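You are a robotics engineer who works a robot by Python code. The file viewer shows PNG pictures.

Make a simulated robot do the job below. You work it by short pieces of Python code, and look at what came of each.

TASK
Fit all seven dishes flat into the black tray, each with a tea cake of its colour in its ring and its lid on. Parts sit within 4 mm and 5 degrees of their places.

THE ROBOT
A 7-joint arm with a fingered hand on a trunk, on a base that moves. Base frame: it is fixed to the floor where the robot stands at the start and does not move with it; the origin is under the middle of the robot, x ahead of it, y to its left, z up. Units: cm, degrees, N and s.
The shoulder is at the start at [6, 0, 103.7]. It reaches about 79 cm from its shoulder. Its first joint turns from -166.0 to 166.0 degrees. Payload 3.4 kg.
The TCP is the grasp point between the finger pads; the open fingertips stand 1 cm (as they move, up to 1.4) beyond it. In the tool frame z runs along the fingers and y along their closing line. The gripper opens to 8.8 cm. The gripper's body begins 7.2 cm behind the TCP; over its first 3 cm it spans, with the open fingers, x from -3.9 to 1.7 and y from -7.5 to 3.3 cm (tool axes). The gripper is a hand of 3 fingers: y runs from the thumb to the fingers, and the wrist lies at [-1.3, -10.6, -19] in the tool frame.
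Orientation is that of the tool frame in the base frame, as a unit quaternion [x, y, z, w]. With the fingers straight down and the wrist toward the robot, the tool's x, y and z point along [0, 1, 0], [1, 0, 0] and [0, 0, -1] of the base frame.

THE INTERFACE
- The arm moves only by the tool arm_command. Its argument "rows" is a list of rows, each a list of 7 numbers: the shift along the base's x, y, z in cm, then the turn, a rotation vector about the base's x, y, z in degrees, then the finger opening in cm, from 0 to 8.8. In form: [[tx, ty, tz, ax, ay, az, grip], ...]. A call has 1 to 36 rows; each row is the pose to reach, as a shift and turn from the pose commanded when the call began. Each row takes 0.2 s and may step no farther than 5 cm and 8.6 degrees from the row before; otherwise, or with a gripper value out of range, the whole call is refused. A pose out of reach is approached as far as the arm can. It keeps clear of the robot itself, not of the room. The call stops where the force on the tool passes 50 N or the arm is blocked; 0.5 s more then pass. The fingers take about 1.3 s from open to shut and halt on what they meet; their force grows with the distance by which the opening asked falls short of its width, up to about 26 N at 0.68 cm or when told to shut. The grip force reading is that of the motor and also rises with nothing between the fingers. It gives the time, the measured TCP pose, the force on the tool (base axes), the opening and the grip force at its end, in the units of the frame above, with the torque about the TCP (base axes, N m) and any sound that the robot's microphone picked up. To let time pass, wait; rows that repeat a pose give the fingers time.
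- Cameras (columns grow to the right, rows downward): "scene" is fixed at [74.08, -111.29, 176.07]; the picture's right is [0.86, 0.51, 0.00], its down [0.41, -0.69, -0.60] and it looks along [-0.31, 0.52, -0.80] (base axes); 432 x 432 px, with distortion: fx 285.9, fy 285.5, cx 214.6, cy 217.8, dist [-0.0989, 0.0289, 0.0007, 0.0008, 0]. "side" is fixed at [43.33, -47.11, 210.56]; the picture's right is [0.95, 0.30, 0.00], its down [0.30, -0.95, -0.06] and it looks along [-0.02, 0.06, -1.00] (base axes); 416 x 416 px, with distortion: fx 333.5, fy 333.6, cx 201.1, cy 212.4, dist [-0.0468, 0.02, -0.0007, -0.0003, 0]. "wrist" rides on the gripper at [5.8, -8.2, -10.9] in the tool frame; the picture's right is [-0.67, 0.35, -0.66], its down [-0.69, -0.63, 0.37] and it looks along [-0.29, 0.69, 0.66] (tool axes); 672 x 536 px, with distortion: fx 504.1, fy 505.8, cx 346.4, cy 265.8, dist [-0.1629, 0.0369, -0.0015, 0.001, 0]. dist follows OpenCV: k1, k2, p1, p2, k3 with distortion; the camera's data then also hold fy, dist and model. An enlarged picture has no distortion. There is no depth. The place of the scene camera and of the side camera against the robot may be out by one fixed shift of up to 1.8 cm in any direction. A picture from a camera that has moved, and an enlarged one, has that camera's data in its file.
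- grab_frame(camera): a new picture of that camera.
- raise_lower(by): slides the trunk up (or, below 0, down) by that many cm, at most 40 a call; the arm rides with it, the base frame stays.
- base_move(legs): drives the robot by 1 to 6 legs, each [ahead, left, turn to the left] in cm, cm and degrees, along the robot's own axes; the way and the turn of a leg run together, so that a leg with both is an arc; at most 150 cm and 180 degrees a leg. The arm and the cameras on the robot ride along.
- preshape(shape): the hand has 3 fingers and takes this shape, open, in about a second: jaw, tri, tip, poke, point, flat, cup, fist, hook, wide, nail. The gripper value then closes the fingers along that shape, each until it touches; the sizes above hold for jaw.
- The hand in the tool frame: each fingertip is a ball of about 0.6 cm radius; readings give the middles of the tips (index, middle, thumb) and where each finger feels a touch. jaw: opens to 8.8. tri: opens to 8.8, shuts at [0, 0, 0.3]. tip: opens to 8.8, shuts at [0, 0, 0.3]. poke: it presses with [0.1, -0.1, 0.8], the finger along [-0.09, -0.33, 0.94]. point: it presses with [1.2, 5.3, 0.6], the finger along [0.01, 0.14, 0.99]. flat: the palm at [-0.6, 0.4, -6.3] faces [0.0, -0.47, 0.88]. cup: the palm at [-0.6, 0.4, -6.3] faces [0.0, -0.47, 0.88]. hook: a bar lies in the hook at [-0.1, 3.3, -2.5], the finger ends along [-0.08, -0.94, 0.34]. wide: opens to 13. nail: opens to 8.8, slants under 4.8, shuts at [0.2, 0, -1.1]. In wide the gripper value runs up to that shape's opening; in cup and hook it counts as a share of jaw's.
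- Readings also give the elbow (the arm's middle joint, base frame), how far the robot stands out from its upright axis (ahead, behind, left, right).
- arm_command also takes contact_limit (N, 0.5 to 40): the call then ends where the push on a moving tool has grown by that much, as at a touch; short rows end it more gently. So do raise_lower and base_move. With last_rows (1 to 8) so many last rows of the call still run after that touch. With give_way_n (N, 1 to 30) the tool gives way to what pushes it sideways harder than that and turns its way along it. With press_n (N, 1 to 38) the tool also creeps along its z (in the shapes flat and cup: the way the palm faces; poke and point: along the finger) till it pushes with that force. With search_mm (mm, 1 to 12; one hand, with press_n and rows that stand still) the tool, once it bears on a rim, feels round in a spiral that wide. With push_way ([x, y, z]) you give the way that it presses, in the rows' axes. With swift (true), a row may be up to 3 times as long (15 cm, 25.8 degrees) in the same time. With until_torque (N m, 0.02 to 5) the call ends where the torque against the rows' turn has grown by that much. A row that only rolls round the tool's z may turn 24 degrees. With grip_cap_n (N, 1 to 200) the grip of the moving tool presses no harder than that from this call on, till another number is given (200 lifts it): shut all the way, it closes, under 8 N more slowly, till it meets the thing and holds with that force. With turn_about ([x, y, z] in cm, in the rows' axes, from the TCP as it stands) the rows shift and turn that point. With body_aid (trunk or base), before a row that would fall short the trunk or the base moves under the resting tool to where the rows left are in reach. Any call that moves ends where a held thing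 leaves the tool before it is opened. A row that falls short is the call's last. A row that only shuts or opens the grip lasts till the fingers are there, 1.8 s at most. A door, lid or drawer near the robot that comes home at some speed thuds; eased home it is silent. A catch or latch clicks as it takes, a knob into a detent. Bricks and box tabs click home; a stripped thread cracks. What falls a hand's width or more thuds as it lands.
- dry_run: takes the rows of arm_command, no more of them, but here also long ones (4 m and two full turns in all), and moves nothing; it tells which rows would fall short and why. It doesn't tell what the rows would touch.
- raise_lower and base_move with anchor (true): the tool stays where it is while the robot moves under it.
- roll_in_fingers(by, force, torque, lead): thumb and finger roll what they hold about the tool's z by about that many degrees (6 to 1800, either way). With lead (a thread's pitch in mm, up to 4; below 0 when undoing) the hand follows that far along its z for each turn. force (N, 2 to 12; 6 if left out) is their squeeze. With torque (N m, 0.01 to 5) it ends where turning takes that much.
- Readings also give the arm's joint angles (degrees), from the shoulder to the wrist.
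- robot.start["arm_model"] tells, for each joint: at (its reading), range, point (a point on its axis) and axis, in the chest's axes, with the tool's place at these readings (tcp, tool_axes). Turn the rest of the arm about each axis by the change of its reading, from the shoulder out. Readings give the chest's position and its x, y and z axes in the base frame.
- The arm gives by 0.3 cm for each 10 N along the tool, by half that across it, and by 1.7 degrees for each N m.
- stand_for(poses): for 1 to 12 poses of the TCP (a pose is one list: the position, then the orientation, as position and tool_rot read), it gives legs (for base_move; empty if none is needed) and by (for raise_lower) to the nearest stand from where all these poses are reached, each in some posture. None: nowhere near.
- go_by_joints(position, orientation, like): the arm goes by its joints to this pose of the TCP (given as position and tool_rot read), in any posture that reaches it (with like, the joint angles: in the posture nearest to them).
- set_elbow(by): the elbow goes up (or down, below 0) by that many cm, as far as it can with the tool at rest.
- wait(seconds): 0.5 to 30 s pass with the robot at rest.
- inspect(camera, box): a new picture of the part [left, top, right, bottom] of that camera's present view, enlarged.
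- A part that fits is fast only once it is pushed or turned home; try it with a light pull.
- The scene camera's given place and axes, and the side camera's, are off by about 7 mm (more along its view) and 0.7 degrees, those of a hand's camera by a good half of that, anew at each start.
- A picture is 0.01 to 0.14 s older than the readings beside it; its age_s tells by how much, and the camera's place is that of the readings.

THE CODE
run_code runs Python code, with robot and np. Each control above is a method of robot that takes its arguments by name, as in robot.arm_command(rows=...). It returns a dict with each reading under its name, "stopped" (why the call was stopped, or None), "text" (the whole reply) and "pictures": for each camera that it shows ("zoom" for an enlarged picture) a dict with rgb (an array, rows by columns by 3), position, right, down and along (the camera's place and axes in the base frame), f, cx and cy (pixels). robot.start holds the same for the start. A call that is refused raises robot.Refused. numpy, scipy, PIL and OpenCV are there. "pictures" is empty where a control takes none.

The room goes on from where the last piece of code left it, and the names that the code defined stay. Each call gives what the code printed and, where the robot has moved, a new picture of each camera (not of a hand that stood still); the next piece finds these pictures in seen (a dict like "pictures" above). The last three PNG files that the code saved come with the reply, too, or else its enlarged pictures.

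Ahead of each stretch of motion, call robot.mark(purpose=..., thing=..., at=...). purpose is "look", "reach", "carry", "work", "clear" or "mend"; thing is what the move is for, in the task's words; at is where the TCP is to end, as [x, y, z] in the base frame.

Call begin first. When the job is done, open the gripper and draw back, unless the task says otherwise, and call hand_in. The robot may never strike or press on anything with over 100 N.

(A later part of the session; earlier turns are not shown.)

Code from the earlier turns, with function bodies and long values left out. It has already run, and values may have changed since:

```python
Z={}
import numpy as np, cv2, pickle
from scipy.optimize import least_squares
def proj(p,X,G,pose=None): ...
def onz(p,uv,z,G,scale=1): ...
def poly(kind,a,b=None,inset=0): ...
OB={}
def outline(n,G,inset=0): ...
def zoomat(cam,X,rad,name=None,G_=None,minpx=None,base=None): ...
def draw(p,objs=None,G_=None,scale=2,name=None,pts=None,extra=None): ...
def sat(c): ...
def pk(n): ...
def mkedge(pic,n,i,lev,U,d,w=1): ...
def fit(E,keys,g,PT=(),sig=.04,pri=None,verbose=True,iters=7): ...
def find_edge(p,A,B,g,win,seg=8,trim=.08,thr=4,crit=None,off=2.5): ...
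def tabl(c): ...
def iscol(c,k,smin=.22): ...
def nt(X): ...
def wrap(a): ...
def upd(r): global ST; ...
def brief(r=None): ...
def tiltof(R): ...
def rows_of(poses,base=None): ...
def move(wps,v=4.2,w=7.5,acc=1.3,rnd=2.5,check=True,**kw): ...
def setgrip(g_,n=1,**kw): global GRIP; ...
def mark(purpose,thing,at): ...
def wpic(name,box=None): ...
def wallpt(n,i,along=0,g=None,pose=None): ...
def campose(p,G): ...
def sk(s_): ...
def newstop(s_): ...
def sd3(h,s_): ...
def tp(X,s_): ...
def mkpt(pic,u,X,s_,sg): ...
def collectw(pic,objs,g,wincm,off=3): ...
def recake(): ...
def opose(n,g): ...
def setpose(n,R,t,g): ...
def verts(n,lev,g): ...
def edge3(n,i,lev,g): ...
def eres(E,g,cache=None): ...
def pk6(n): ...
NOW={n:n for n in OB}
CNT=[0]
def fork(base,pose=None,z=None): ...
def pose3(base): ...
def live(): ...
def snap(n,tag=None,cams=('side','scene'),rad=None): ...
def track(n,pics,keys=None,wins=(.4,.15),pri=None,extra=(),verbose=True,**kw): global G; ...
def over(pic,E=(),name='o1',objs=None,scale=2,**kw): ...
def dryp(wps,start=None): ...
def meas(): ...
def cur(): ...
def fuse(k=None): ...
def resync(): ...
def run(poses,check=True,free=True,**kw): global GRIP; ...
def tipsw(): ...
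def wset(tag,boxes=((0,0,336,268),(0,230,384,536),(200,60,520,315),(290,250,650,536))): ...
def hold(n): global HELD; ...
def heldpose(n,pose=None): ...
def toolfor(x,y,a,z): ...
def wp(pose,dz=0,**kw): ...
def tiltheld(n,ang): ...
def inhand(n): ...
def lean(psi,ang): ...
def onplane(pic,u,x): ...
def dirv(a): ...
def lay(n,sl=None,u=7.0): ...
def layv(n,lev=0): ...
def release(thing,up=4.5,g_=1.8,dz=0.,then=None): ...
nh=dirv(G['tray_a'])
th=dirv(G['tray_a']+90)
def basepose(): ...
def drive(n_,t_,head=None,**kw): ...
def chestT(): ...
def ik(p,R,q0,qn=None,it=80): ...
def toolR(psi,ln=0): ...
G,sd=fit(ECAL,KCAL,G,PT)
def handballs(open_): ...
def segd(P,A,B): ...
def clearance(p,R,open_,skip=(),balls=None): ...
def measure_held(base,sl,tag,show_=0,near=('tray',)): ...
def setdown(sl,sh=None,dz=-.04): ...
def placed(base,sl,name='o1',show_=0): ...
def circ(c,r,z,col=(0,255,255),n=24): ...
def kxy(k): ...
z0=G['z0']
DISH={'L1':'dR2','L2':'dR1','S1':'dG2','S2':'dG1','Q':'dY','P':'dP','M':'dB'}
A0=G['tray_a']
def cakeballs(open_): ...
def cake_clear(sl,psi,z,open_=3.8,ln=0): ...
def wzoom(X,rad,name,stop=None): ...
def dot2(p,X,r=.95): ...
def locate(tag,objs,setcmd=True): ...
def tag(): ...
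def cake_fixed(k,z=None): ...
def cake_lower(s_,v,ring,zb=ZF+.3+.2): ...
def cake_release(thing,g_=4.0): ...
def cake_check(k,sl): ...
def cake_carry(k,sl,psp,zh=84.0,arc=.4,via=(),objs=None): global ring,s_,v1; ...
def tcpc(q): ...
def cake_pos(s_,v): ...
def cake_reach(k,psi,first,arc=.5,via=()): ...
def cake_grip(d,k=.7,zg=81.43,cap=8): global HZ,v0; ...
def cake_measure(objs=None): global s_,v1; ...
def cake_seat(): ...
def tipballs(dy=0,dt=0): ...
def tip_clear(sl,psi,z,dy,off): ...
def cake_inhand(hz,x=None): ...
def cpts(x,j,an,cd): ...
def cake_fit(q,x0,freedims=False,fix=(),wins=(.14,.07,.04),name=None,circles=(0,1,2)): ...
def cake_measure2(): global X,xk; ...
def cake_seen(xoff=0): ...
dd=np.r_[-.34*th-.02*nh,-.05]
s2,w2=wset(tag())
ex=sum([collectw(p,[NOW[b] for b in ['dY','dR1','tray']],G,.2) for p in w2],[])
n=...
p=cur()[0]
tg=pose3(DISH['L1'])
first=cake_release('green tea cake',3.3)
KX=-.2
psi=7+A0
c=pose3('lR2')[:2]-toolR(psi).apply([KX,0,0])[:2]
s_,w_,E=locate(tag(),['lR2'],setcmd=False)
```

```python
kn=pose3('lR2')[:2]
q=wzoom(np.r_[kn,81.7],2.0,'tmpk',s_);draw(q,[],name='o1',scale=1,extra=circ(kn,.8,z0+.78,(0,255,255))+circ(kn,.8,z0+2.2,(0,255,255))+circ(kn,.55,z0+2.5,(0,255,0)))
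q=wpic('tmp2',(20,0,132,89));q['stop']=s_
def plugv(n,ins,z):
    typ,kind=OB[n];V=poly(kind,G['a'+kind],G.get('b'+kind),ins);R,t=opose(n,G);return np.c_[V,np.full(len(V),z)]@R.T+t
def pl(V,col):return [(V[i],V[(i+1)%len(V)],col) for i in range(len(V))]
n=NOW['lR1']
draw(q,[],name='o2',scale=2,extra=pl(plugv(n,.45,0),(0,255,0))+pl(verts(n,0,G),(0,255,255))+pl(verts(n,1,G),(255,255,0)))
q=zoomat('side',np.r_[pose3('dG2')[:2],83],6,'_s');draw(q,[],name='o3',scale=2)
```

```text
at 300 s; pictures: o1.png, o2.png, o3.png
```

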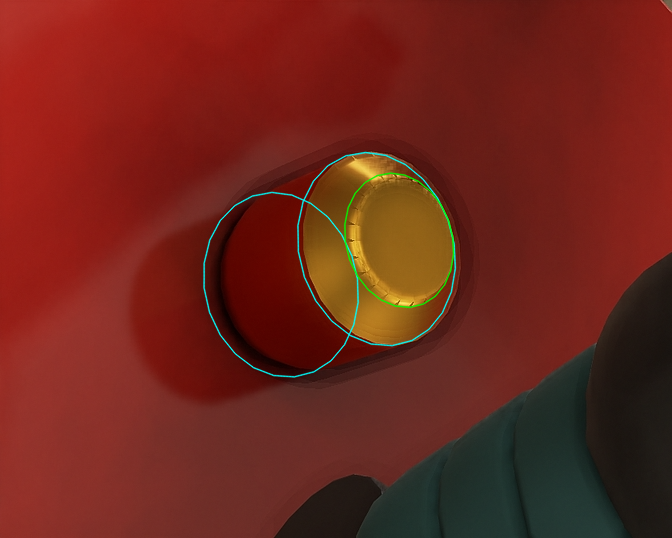

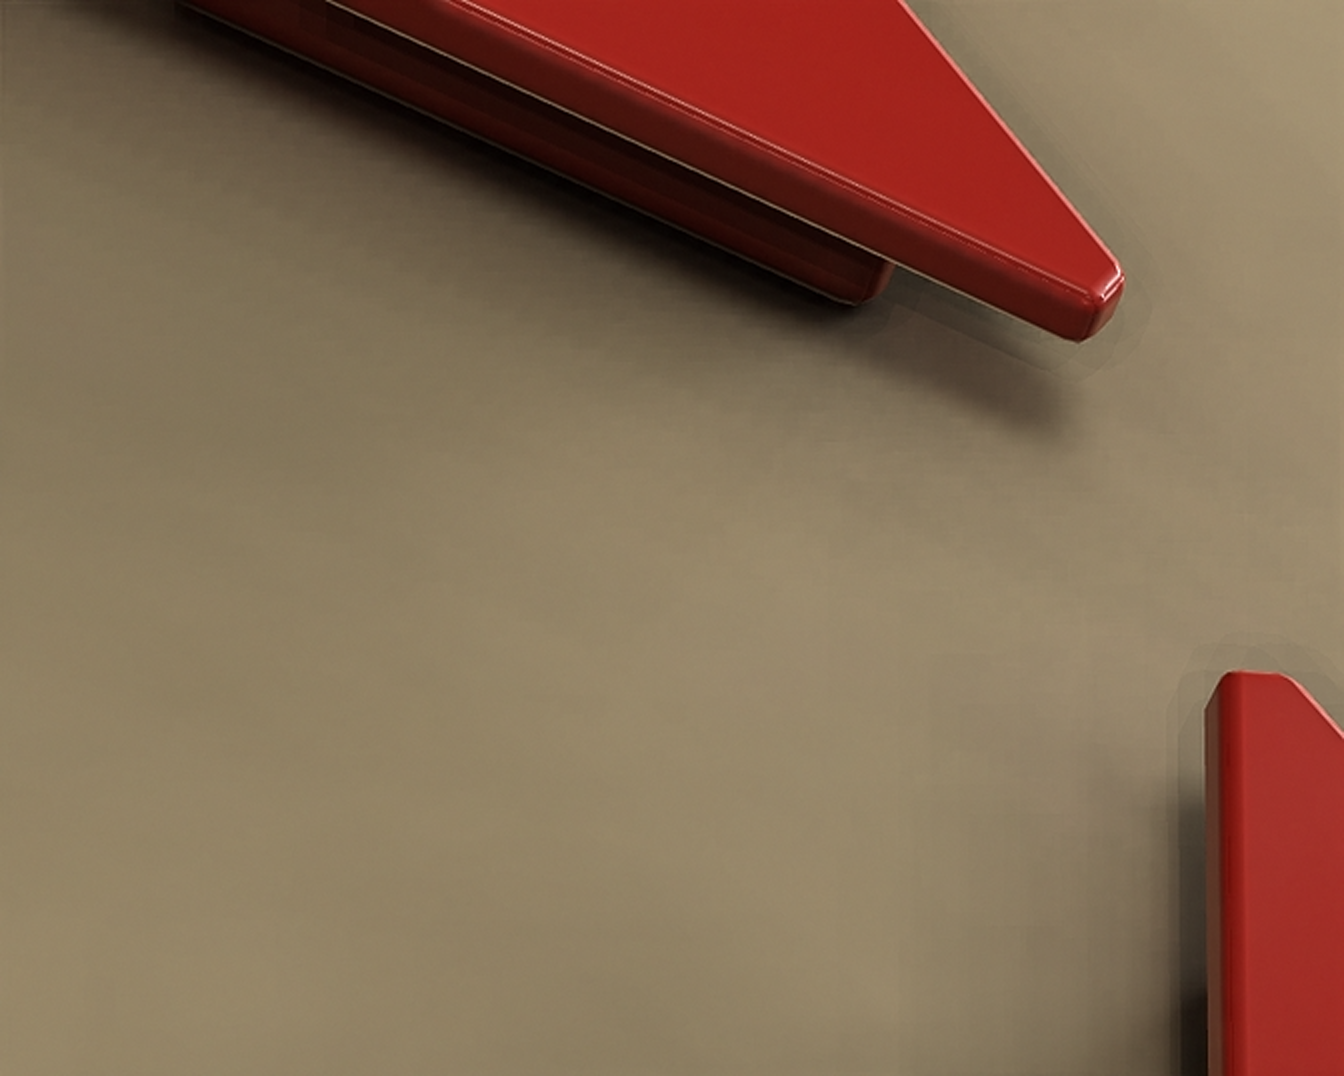

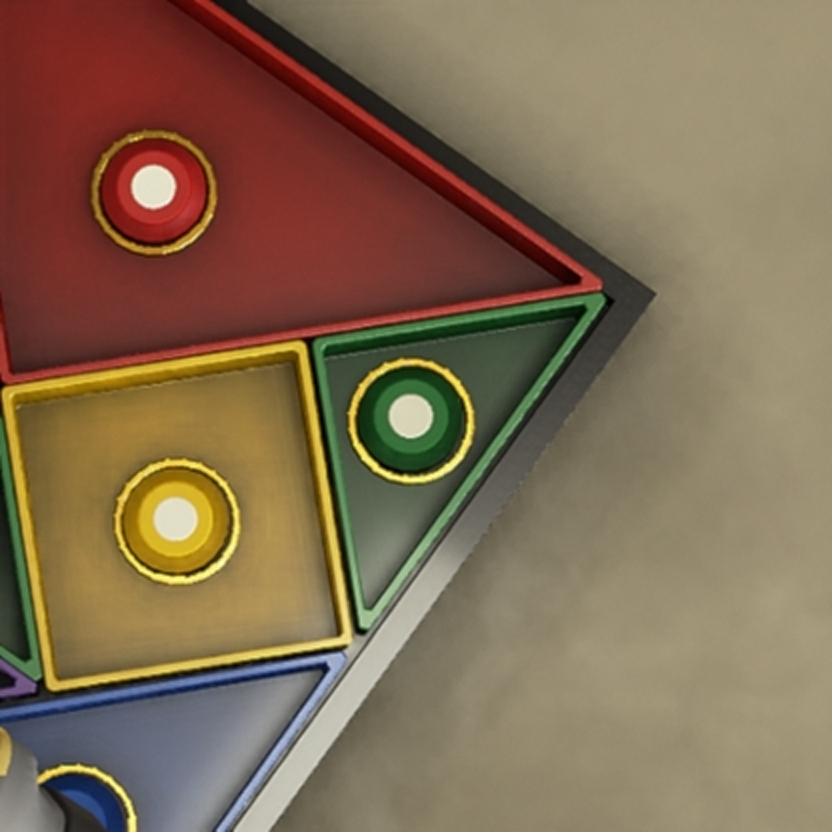

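```python
q=Z['tmp2'];n=NOW['lR1'];V=poly(OB[n][1],G['a'+OB[n][1]],G.get('b'+OB[n][1]),0);R_,t_=opose(n,G);Vw=np.c_[V,np.zeros(3)]@R_.T+t_
def ins(u,z):
    X=onz(q,np.array(u)/2,z0+z,G);out=[]
    for i in range(3):
        e=Vw[(i+1)%3]-Vw[i];e/=np.linalg.norm(e);out.append((X-Vw[i])@[-e[1],e[0],0])
    return np.array(out)
print('plug bottom',ins((190,12),0.02),ins((845,302),0.02))
for z in (.45,.5):print('plate bottom',z,ins((330,2),z),ins((1070,338),z))
for z in (.75,.78,.8):print('plate top',z,ins((440,3),z),ins((1100,297),z), 'far',ins((905,2),z),ins((1122,265),z))
print('plug corner',ins((860,304),.02),ins((872,298),.02),ins((890,268),.25))
print('cam',campose(q,G)[1], Vw)
print(G['aL'],G['aS'],G['aM'],G['aQ'],G['aP'],G['bP'])
```

```text
plug bottom [ 2.29 16.1   0.3 ] [ 0.66 18.37  0.34]
plate bottom 0.45 [ 2.09 16.49  0.19] [ 0.21 19.12  0.22]
plate bottom 0.5 [ 2.13 16.49  0.13] [ 0.25 19.11  0.17]
plate top 0.75 [ 1.93 16.8   0.1 ] [ 0.21 19.15  0.18] far [-0.   18.34  1.3 ] [-0.01 19.23  0.42]
plate top 0.78 [ 1.96 16.8   0.07] [ 0.24 19.15  0.15] far [ 0.03 18.33  1.27] [ 0.02 19.22  0.38]
plate top 0.8 [ 1.98 16.8   0.04] [ 0.26 19.14  0.13] far [ 0.05 18.33  1.24] [ 0.04 19.21  0.36]
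plug corner [ 0.6  18.43  0.36] [ 0.53 18.47  0.42] [ 0.55 18.48  0.38]
cam [ 57.47 -46.91  96.44] [[ 75.37 -42.6   80.03]
 [ 84.11 -16.24  80.03]
 [ 66.56 -25.05  80.03]]
5.751439391677596 2.840107403729906 4.0323794679277 4.890192368977832 3.425661507502536 4.88284785857286
at 300 s; pictures: none, as the robot has not moved
```

```python
from PIL import Image
im=Z['tmp2']['rgb'];c=im[90:190,390:580].astype(float)
c=255*(c/255)**.6
Image.fromarray(c.astype(np.uint8)).resize((190*7,100*7),Image.BICUBIC).save('o1.png')
q=zoomat('scene',np.r_[pose3('lP')[:2]+[2,-3],80.5],8,'_s');draw(q,[],name='o2',scale=2)
print([k for k in Z if Z[k]['cam']=='wrist'][:400])
```

```text
['wA', 'wB', 'wC', 'w0', 'w1', 'w2', 'w3', 'w4', 'w10', 'w10t', 'w10a', 'w10b', 'w10c', 'w10d', 'w11_0', 'w11_1', 'w11_2', 'w11_3', 'w12_0', 'w12_1', 'w12_2', 'w12_3', 'tmp', 'tmp2', 'w13_0', 'w13_1', 'w13_2', 'w13_3', 'w14_0', 'w14_1', 'w14_2', 'w14_3', 'w15_0', 'w15_1', 'w15_2', 'w15_3', 'w16_0', 'w16_1', 'w16_2', 'w16_3', 'w16t', 'w16u', 'w17_0', 'w17_1', 'w17_2', 'w17_3', 'w18_0', 'w18_1', 'w18_2', 'w18_3', 'w19_0', 'w19_1', 'w19_2', 'w19_3', 'w20_0', 'w20_1', 'w21_0', 'w21_1', 'w21_2', 'w22_0', 'w22_1', 'w22_2', 'w22_3', 'w23_0', 'w23_1', 'w23_2', 'w23_3', 'w24_0', 'w24_1', 'w24_2', 'w24_3', 'w25_0', 'w25_1', 'w25_2', 'w25_3', 'w26_0', 'w26_1', 'w26_2', 'w26_3', 'w27_0', 'w27_1', 'w27_2', 'w27_3', 'w28_0', 'w28_1', 'w28_2', 'w28_3', 'w29_0', 'w29_1', 'w29_2', 'w29_3', 'w30_0', 'w30_1', 'w30_2', 'w30_3', 'w31_0', 'w31_1', 'w31_2', 'w31_3', 'w32_0', 'w32_1', 'w32_2', 'w32_3', 'w33_0', 'w33_1', 'w33_2', 'w33_3', 'w34_0', 'w34_1', 'w34_2', 'w34_3', 'w35_0', 'w35_1', 'w35_2', 'w35_3', 'w36_0', 'w36_1', 'w36_2', 'w36_3', 'w37_0', 'w37_1', 'w37_2', 'w37_3', 'w41_0', 'w41_1', 'w41_2', 'w41_3', '_b', 'tmpk',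 'w45_0', 'w45_1', 'w45_2', 'w45_3', 'w50_0', 'w50_1', 'w50_2', 'w50_3', 'w57_0', 'w57_1', 'w57_2', 'w57_3', 'w59_0', 'w59_1', 'w59_2', 'w59_3', 'w68_0', 'w68_1', 'w68_2', 'w68_3', 'w70_0', 'w70_1', 'w70_2', 'w70_3', 'w72_0', 'w72_1', 'w72_2', 'w72_3', 'w77_0', 'w77_1', 'w77_2', 'w77_3', 'w83_0', 'w83_1', 'w83_2', 'w83_3', 'w85_0', 'w85_1', 'w85_2', 'w85_3', 'w88_0', 'w88_1', 'w88_2', 'w88_3', 'w93_0', 'w93_1', 'w93_2', 'w93_3', 'w95_0', 'w95_1', 'w95_2', 'w95_3', 'w97_0', 'w97_1', 'w97_2', 'w97_3', 'w98_0', 'w98_1', 'w98_2', 'w98_3', 'w99_0', 'w99_1', 'w99_2', 'w99_3', 'w101_0', 'w101_1', 'w101_2', 'w101_3', 'w102_0', 'w102_1', 'w102_2', 'w102_3']
at 300 s; pictures: o1.png, o2.png
```

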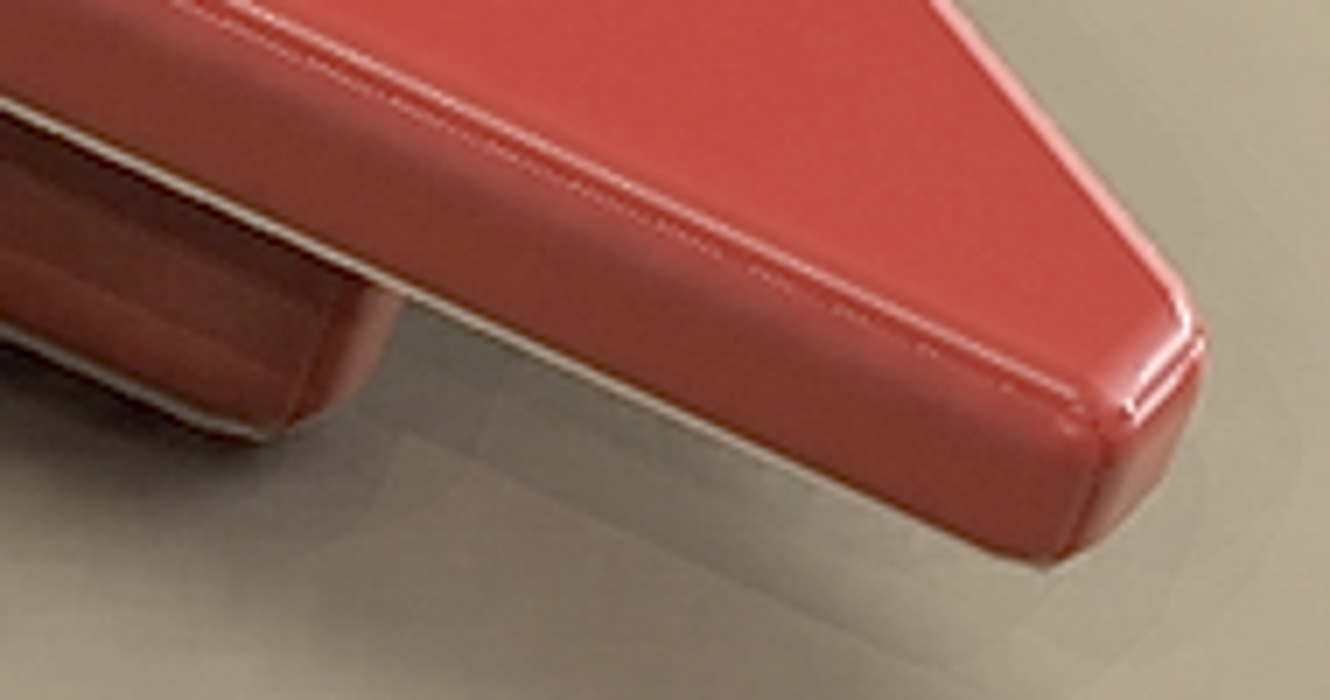

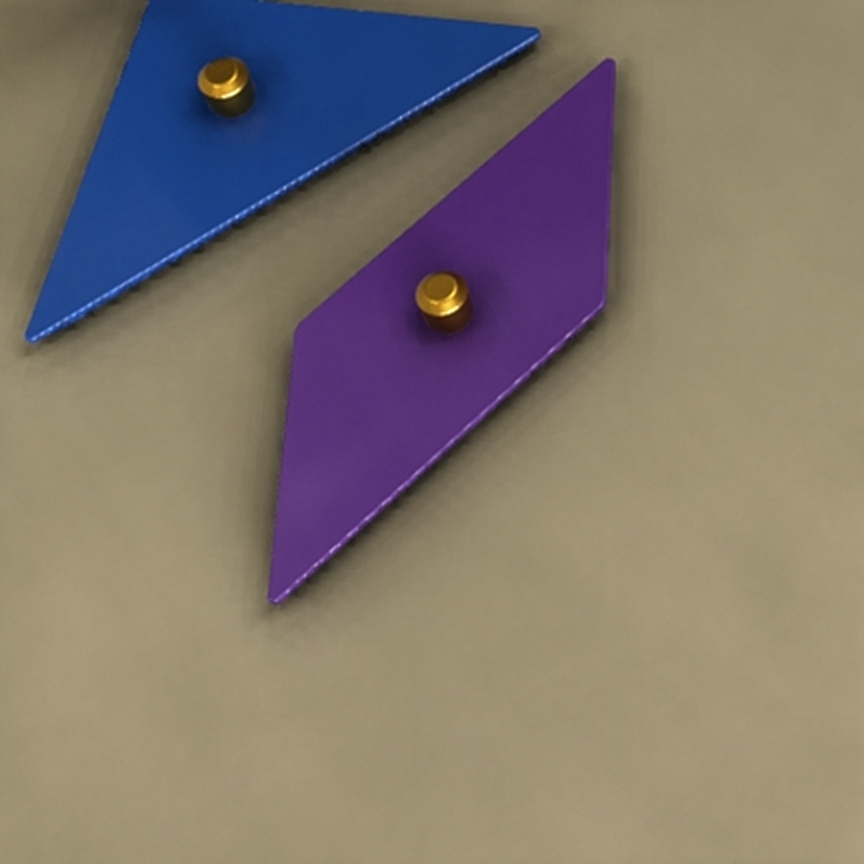

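```python
q=Z['tmp2']
u_pl=np.array([1045,568])/7+[390,90]-.5;u_pg=np.array([262,441])/7+[390,90]-.5
u_pl2=np.array([1160,500])/7+[390,90]-.5;u_pg2=np.array([345,392])/7+[390,90]-.5
e0=(Vw[1]-Vw[0]);e0/=np.linalg.norm(e0);e2=(Vw[2]-Vw[0]);e2/=np.linalg.norm(e2);bis=(e0+e2)/np.linalg.norm(e0+e2)
for a,b in [(u_pl,u_pg),(u_pl2,u_pg2)]:
    Xg=onz(q,b,z0+.02,G)
    s=least_squares(lambda v:proj(q,Xg-bis*v[0]/np.sin(np.pi/8)+[0,0,v[1]],G)[0]-a,[.4,.5]);print('inset,dz',s.x)
# plate thickness
Xb=onz(q,u_pl,z0+.62,G);ut=np.array([1110,415])/7+[390,90]-.5
s=least_squares(lambda v:proj(q,Xb+[0,0,v[0]],G)[0]-ut,[.3]);print(s.x,s.fun)
```

```text
inset,dz [0.29 0.59]
inset,dz [0.3  0.64]
[0.25] [0.43 0.19]
at 300 s; pictures: none, as the robot has not moved
```

```python
p,R=cur();tg_=np.r_[pose3('lR2')[:2]-R.apply([KX,0,0])[:2],82.12]
err=np.array([-.02,.13,-.12])
move([dict(p=np.r_[(tg_-.5*err)[:2],83.2],grip=3.2),dict(p=tg_-.5*err,grip=2.8)],v=.55,acc=.4,rnd=0)
s_,w_,E=locate(tag(),['lR2'],setcmd=False)
pt=meas()[0]+sd3(G,s_);print('knob in tool',meas()[1].inv().apply(np.r_[pose3('lR2')[:2],81.8]-pt))
q=wzoom(np.r_[pose3('lR2')[:2],81.7],2.5,'tmpk',s_);draw(q,[],name='o1',scale=1)
```

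```text
reading-cmd [ 0.13 -0.06  0.02]
t 301.7 pos [65.41, -54.85, 82.2] psi -11.03 zaxis [-0.2  0.1] F [-0.3, -0.2, 0.0] T [0.02, -0.01, -0.02] grip 2.72 0.0 stop None
  q [-58.5, 85.4, -62.8, 61.4, -103.2, -32.2, 172.6] tips [[0.55, 1.87, 0.42], [-0.89, 2.01, 0.32], [0.0, -1.92, 0.32]] chest [-1.73, -62.93, 110.97]
   {"joints allow a turn about the tool's z of": [0.0, -60.0]}
locate 8 edges med 0.010 [ 0.02  0.07 -0.07] sd [0.03 0.03 0.03] true-cmd [ 0.13  0.02 -0.06]
knob in tool [-0.18 -0.16  0.33]
at 302 s; pictures: scene, wrist, side, o1.png
```

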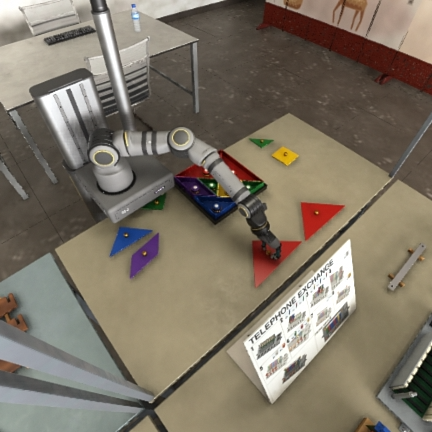

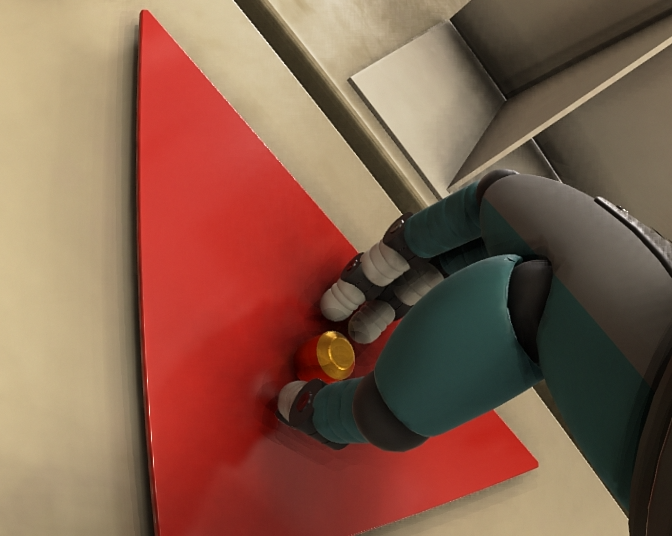

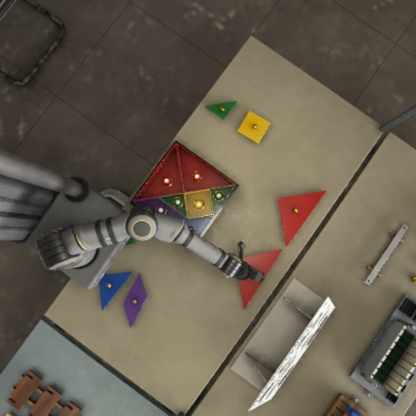

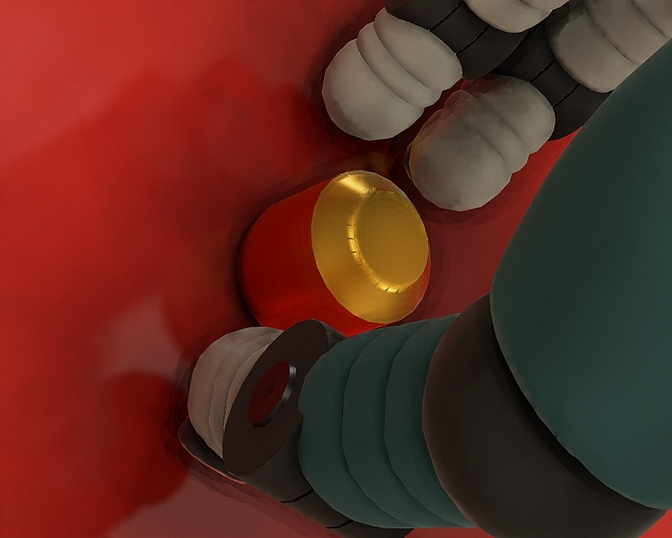

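```python
setgrip(0,2,grip_cap_n=20)
LB=((60,0,396,268),(60,230,444,536),(200,120,520,375),(290,280,610,536))
def lid_ontable(l):
    n=fork(l);s_,w_=wset(tag(),LB);pics=snap(n)
    E=track(n,pics+w_,pk(n)+sk(s_)[:3],wins=(.35,.12),pri={k:(0,.1) for k in sk(s_)[:3]})
    pt=meas()[0]+sd3(G,s_);R=meas()[1];M=R.as_matrix();Ro,t=opose(n,G)
    global HELD;HELD=(M.T@Ro,M.T@(t-pt));print('lid origin in tool',HELD[1],'true-cmd',pt-cur()[0],'moved',pose3(l)-OLD);return n,E,pics,w_
OLD=pose3('lR2')
n,E,pics,w_=lid_ontable('lR2');over(w_[0],E,'o1',scale=1);over(w_[3],E,'o2',scale=1);over(w_[1],E,'o3',scale=1)
```

```text
t 303.4 pos [65.41, -54.87, 82.18] psi -11.03 zaxis [-0.2  0.1] F [-0.3, 0.1, -0.4] T [0.01, -0.03, 0.02] grip 0.58 15.7 stop None
  q [-58.5, 85.3, -62.8, 61.5, -103.1, -32.1, 172.5] tips [[0.49, 0.28, 0.24], [-1.11, 1.11, 0.39], [0.15, -0.89, 0.18]] chest [-1.73, -62.93, 110.97]
   {'mean force': [0.07, 0.17, 0.13], 'touch': [[0.25, 0.27, 0.18], [-0.89, 0.83, 0.38], [-0.08, -0.6, 0.25]], "joints allow a turn about the tool's z of": [0.0, -60.0]}
lR2v117 edges 13 med 0.009 max 0.054 | lR2v117_x 65.30(0.02); lR2v117_y -55.31(0.03); lR2v117_a 75.54(0.10); p104_dx 0.06(0.03); p104_dy -0.03(0.04); p104_dz -0.14(0.03)
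lid origin in tool [-0.43 -0.08  2.02] true-cmd [ 0.17 -0.1  -0.14] moved [ 0.07 -0.38  0.63]
at 303 s; pictures: scene, wrist, side, o1.png, o2.png, o3.png
```

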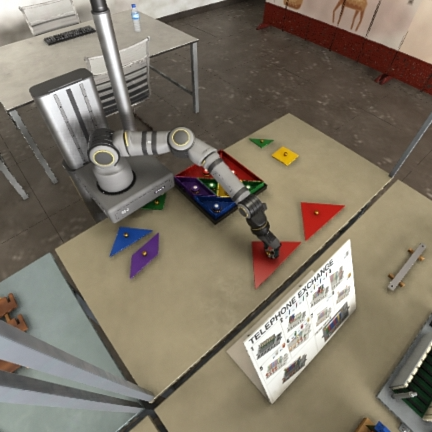

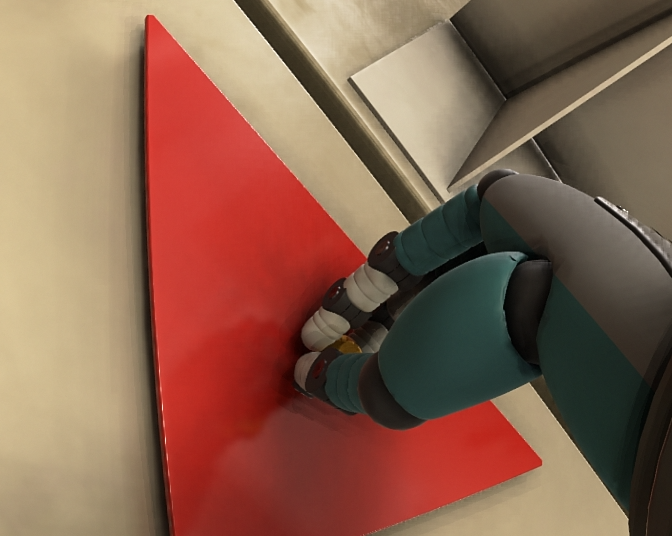

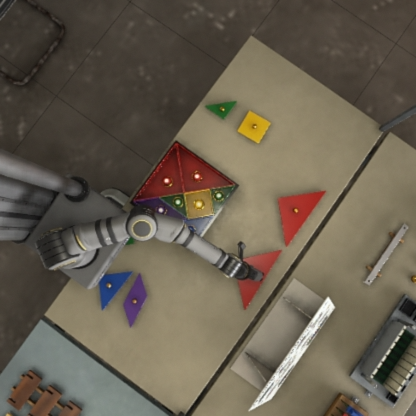

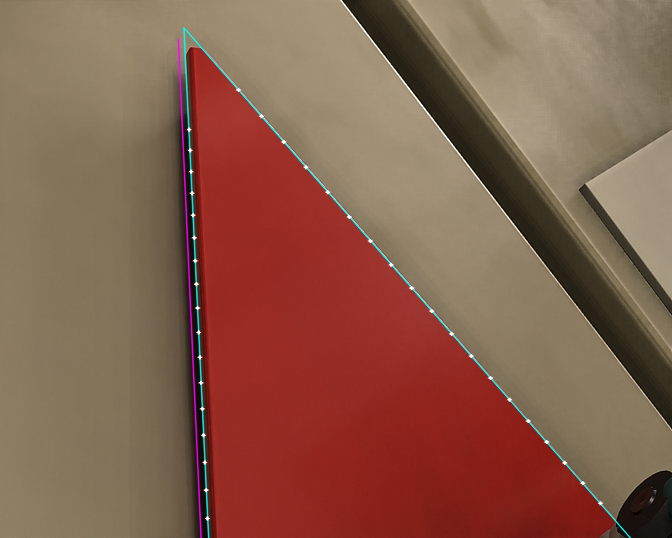

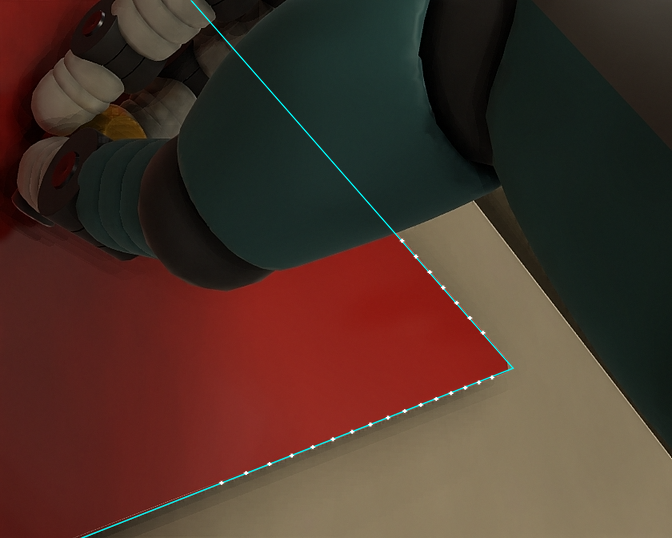

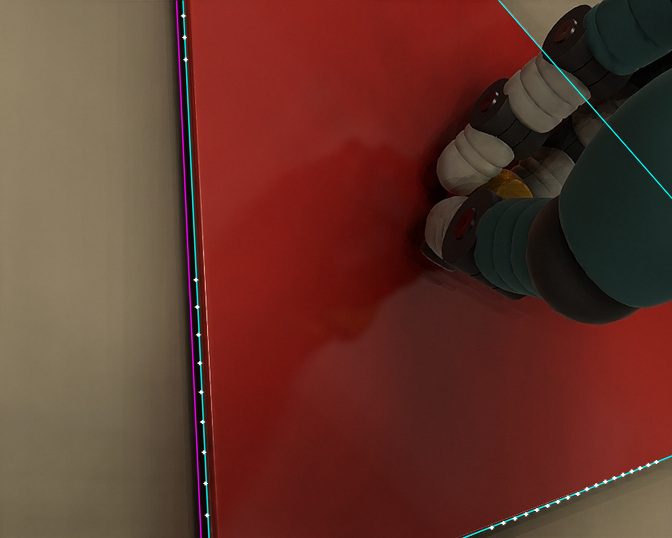

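```python
p,R=cur();KX=.12
pn=p+R.apply([-.58-KX,-.02,0])
mark('mend','red lid',pn)
run([(p,R,2.8),(p+(pn-p)*.5,R,2.8),(pn,R,2.8)],check=False)
def knob_seen(name=None):
    """knob's top circle in the wrist picture -> tool coordinates"""
    s_=newstop('p'+tag());R=meas()[1];q=wzoom(meas()[0]+R.apply([0,0,-.1]),1.9,'tmpk',s_);p=tcpc(q)
    return q,p,R
s_,w_,E=locate(tag(),['lR2'],setcmd=False)
q,p,R=knob_seen();ex=[]
for x_ in (0.,):
    X=p+R.apply([KX,0,0]);ex+=circ(X[:2],.77,z0+2.2,(0,255,255))
draw(q,[],name='o1',scale=1,extra=ex);brief()
```

```text
reading-cmd [ 0.08  0.02 -0.02]
locate 7 edges med 0.048 [0.1  0.05 0.04] sd [0.03 0.03 0.04] true-cmd [0.17 0.06 0.02]
t 305.5 pos [65.23, -55.47, 82.16] psi -11.03 zaxis [-0.2  0.1] F [-1.1, 0.3, -0.6] T [0.01, 0.0, 0.0] grip 2.83 0.0 stop None
  q [-58.1, 84.7, -62.1, 62.6, -102.3, -31.7, 170.4] tips [[0.58, 1.95, 0.29], [-0.93, 1.97, 0.27], [0.05, -1.98, 0.26]] chest [-1.73, -62.93, 110.97]
   {"joints allow a turn about the tool's z of": [0.0, -60.0]}
at 306 s; pictures: scene, wrist, side, o1.png
```

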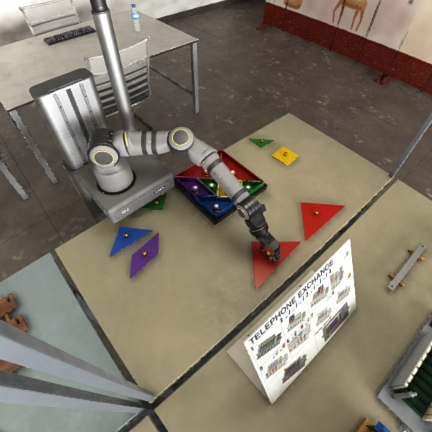

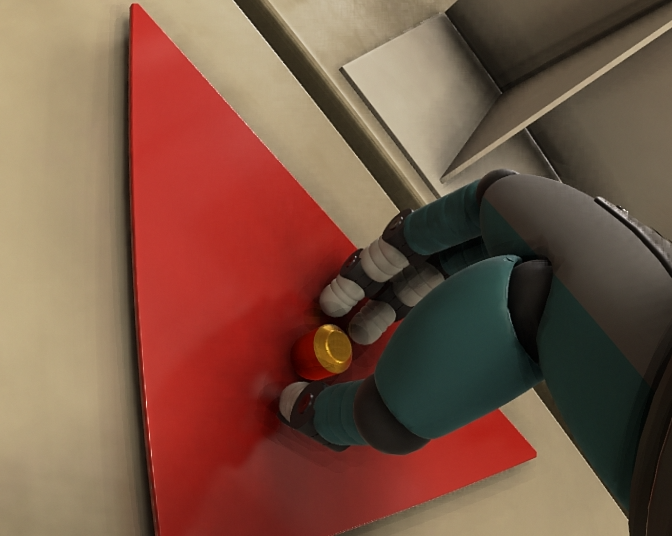

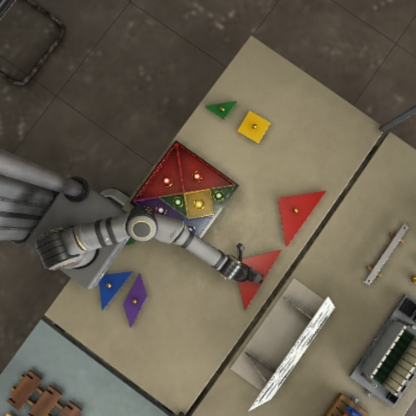

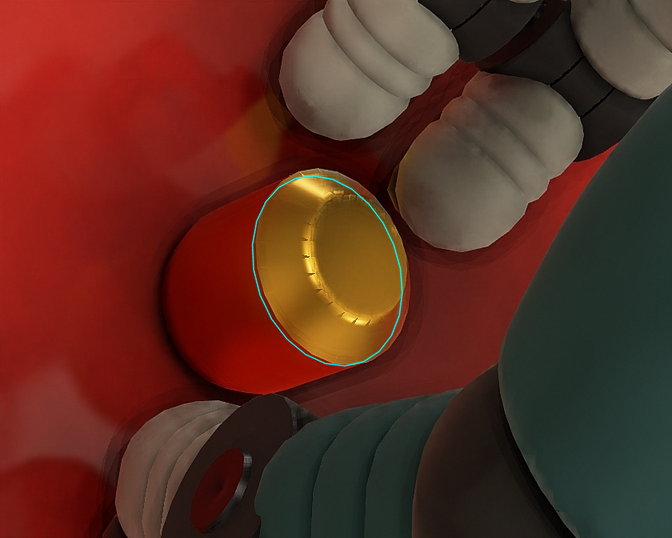

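```python
mark('reach','red lid',cur()[0])
setgrip(0,2,grip_cap_n=14)
OLD=pose3('lR2')
n,E,pics,w_=lid_ontable('lR2')
q,p,R=knob_seen();draw(q,[],name='o1',scale=1,extra=circ((p+R.apply([KX,0,0]))[:2],.77,z0+2.2,(0,255,255)))
```

```text
t 307.2 pos [65.24, -55.47, 82.19] psi -11.03 zaxis [-0.2  0.1] F [-0.7, 0.5, -0.3] T [-0.01, 0.0, -0.03] grip 0.89 9.4 stop None
  q [-58.1, 84.7, -62.1, 62.7, -102.3, -31.7, 170.5] tips [[0.6, 0.98, 0.4], [-0.9, 0.77, 0.35], [0.03, -1.2, 0.18]] chest [-1.72, -62.93, 110.97]
   {'mean force': [-0.17, -0.01, 0.17], 'touch': [[0.4, 0.56, 0.43], [-0.62, 0.53, 0.3], [-0.03, -0.77, 0.2]], "joints allow a turn about the tool's z of": [0.0, -60.0]}
lR2v119 edges 13 med 0.018 max 0.069 | lR2v119_x 65.13(0.02); lR2v119_y -55.45(0.03); lR2v119_a 77.07(0.11); p107_dx -0.00(0.03); p107_dy 0.05(0.04); p107_dz 0.04(0.03)
lid origin in tool [-0.05 -0.09  2.21] true-cmd [0.08 0.06 0.05] moved [-0.18 -0.15  1.53]
at 307 s; pictures: scene, wrist, side, o1.png
```

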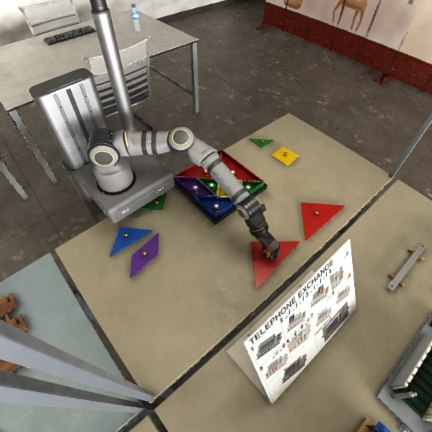

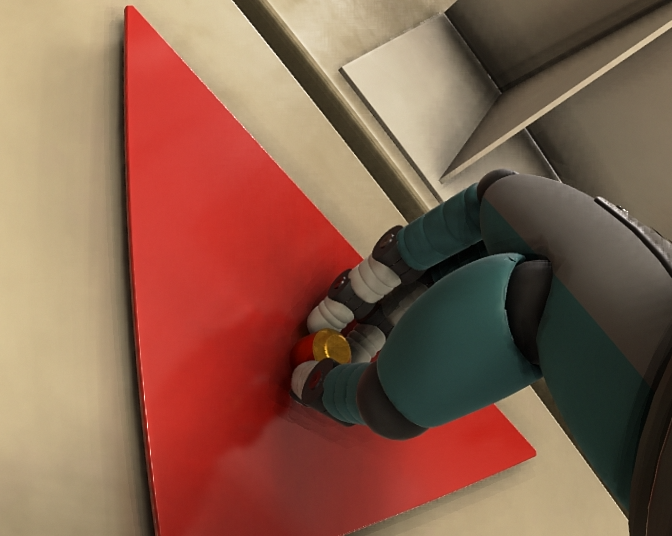

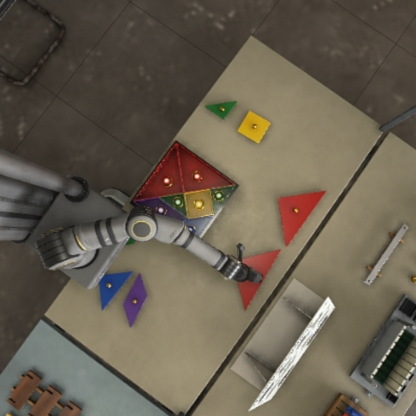

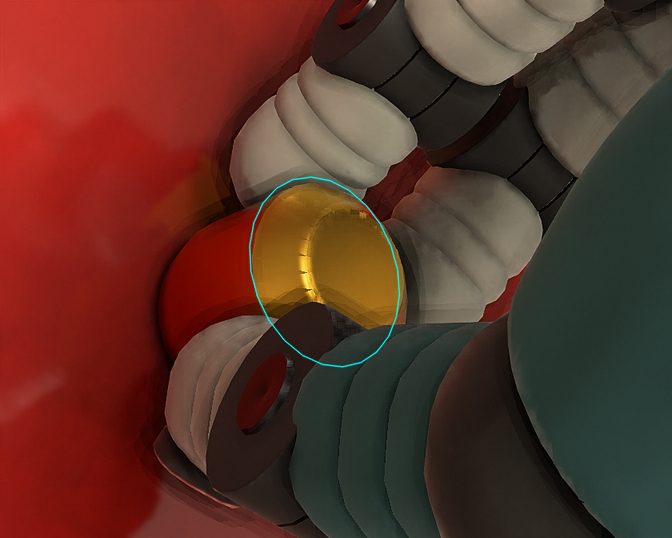

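```python
src='''
G['tL']=.23
def lidsnow():return [n for b,n in NOW.items() if OB[n][0]=='lid']
def hidden(X,o,g,skip=None,m=.12):
    for n in lidsnow():
        if n==skip:continue
        R,t=opose(n,g);x=R.T@(X-t);c=R.T@(o-t);kind=OB[n][1];V=poly(kind,g['a'+kind],g.get('b'+kind),0).astype(np.float32)
        for z,ins in ((g['hL'],0),(g['hL']-.3,0),(g['hL']-.9,.35)):
            if x[2]<z-.2:
                P=x+(c-x)*(z-x[2])/(c[2]-x[2])
                if cv2.pointPolygonTest(V,(float(P[0]),float(P[1])),True)>ins-m:return True
    return False
def onedge(p,u,A,B,g,pose):
    ts=np.linspace(0,1,120);X=A+ts[:,None]*(B-A);Y=(X-pose[1])@pose[0].T;ok=(Y[:,2]>1)&(np.abs(Y[:,:2]/Y[:,2:]).max(1)<1.5);X=X[ok]
    return X[np.argmin(np.linalg.norm(proj(p,X,g,pose)-u,axis=1))]
def lg(a,b):return np.log((a.mean()+4)/(b.mean()+4))
def collect2(pic,objs,g,wincm):
    p=Z[pic];pose=campose(p,g);R,o=pose;E=[];wr=p['cam']=='wrist'
    for n in objs:
        V=outline(n,g);k=n[1];typ=OB[n][0]
        for i in range(len(V)):
            A,B=edge3(n,i,1,g);e=B-A;nn=np.array([e[1],-e[0],0]);nn/=np.linalg.norm(nn);v=o-(A+B)/2;sl=v@nn/v[2];front=sl>0
            d=max(abs(((A+B)/2-o)@R[2]),5);px=p['f']/d
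            other=lambda a,b:iscol(a,k,.15) and not iscol(b,k,.3)
            if typ=='tray':
                todo=[(0 if front else 1,1,lambda a,b:tabl(b) and b.mean()>1.6*a.mean())]
            elif typ=='lid':
                if not front:todo=[(1,1,lambda a,b:iscol(a,k) and (not iscol(b,k,.3) or abs(lg(a,b))>.22))]
                else:
                    todo=[(0,.8 if sl<.45 else .25,other)] if sl<.6 or not wr else []
                    if wr and sl*.23*px>4:todo.append((1,.8,lambda a,b:iscol(a,k) and iscol(b,k,.15) and lg(a,b)>.15))
                    elif sl*.23*px<=4:todo.append((1,.6,lambda a,b:iscol(a,k) and iscol(b,k,.15) and lg(a,b)>.25))
            else:
                cr=lambda a,b:iscol(a,k,.15) and not iscol(b,k,.3) and (tabl(b) or sat(b)<.3 or lg(a,b)>.5)
                if not wr:todo=([] if front else [(1,1,cr)])+[(3,.8,lambda a,b:iscol(b,k) and b.mean()>1.15*a.mean())]
                elif front:todo=[(1,.8,lambda a,b:iscol(a,k) and iscol(b,k) and a.mean()>1.15*b.mean()),(3,.8,lambda a,b:iscol(b,k) and b.mean()>1.15*a.mean())]
                else:todo=[(1,1,cr)]
            for lev,w,cr in todo:
                A,B=edge3(n,i,lev,g);win=max(1.5,wincm*px)
                U=[f[0] for f in find_edge(p,A,B,g,win,crit=cr,off=3 if wr else 2.5,trim=.06)]
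                U=[u for u in U if not hidden(onedge(p,u,A,B,g,pose),o,g,n)]
                if len(U)>=4:
                    e=mkedge(pic,n,i,lev,U,d,w)
                    if len(e['U'])>=4:E.append(e)
    return E
def track2(objs,pics,keys,wins=(.3,.12),pri=None,verbose=True):
    for w in wins:
        E=sum([collect2(p,objs,G,w) for p in pics],[])
        g,sd=fit(E,keys,G,pri=pri,verbose=False,sig=max(.04,w/4),iters=4);G.update(g)
    r=np.abs(eres(E,G))
    if verbose:print('edges',len(E),'med %.3f p90 %.3f max %.3f'%(np.median(r),np.percentile(r,90),r.max()))
    return E,sd
def traypics(cams=('side','scene')):
    CNT[0]+=1;out=[];c=np.r_[G['tray_x'],G['tray_y'],84.]
    for cam in cams:
        for j,(a,b) in enumerate([(-1,-1),(-1,1),(1,1),(1,-1)]):
            nm='%s_tr%d_%d'%(cam[:2],j,CNT[0]);zoomat(cam,c+np.r_[6.5*(a*nh+b*th),0],12,nm);out.append(nm)
    return out
'''
open('lib16.py','w').write(src);exec(src)
pics=traypics();old={s:pose3(b) for s,b in DISH.items()}
ns=[fork(b) for b in DISH.values()];keys=sum([pk(n) for n in ns],[])
E,sd=track2(ns+[NOW['tray']],pics,keys,wins=(.2,.1),pri={k:(G[k],.1 if k[-1]!='a' else .6) for k in keys})
for s,b in DISH.items():print(s,lay(NOW[b],s),pose3(b)-old[s],[round(sd[k],2) for k in pk(NOW[b])])
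over(pics[1],E,'o1');over(pics[4],E,'o2')
```

```text
edges 159 med 0.012 p90 0.032 max 0.069
L1 [-0.07  0.15  0.01] [ 0.01 -0.01  0.02] [np.float64(0.01), np.float64(0.02), np.float64(0.09)]
L2 [-0.02  0.1  -0.04] [ 0.   -0.01  0.03] [np.float64(0.02), np.float64(0.01), np.float64(0.08)]
S1 [-0.08  0.12 -0.  ] [-0.07 -0.09 -0.04] [np.float64(0.02), np.float64(0.02), np.float64(0.34)]
S2 [-0.16  0.15 -0.14] [-0.01  0.    0.02] [np.float64(0.02), np.float64(0.01), np.float64(0.18)]
Q [-0.15  0.08 -0.2 ] [ 0.   -0.    0.02] [np.float64(0.01), np.float64(0.01), np.float64(0.15)]
P [-0.09  0.26 -0.14] [-0.    0.01 -0.09] [np.float64(0.02), np.float64(0.01), np.float64(0.11)]
M [0.02 0.06 0.47] [-0.    0.   -0.09] [np.float64(0.02), np.float64(0.01), np.float64(0.13)]
at 307 s; pictures: o1.png, o2.png
```

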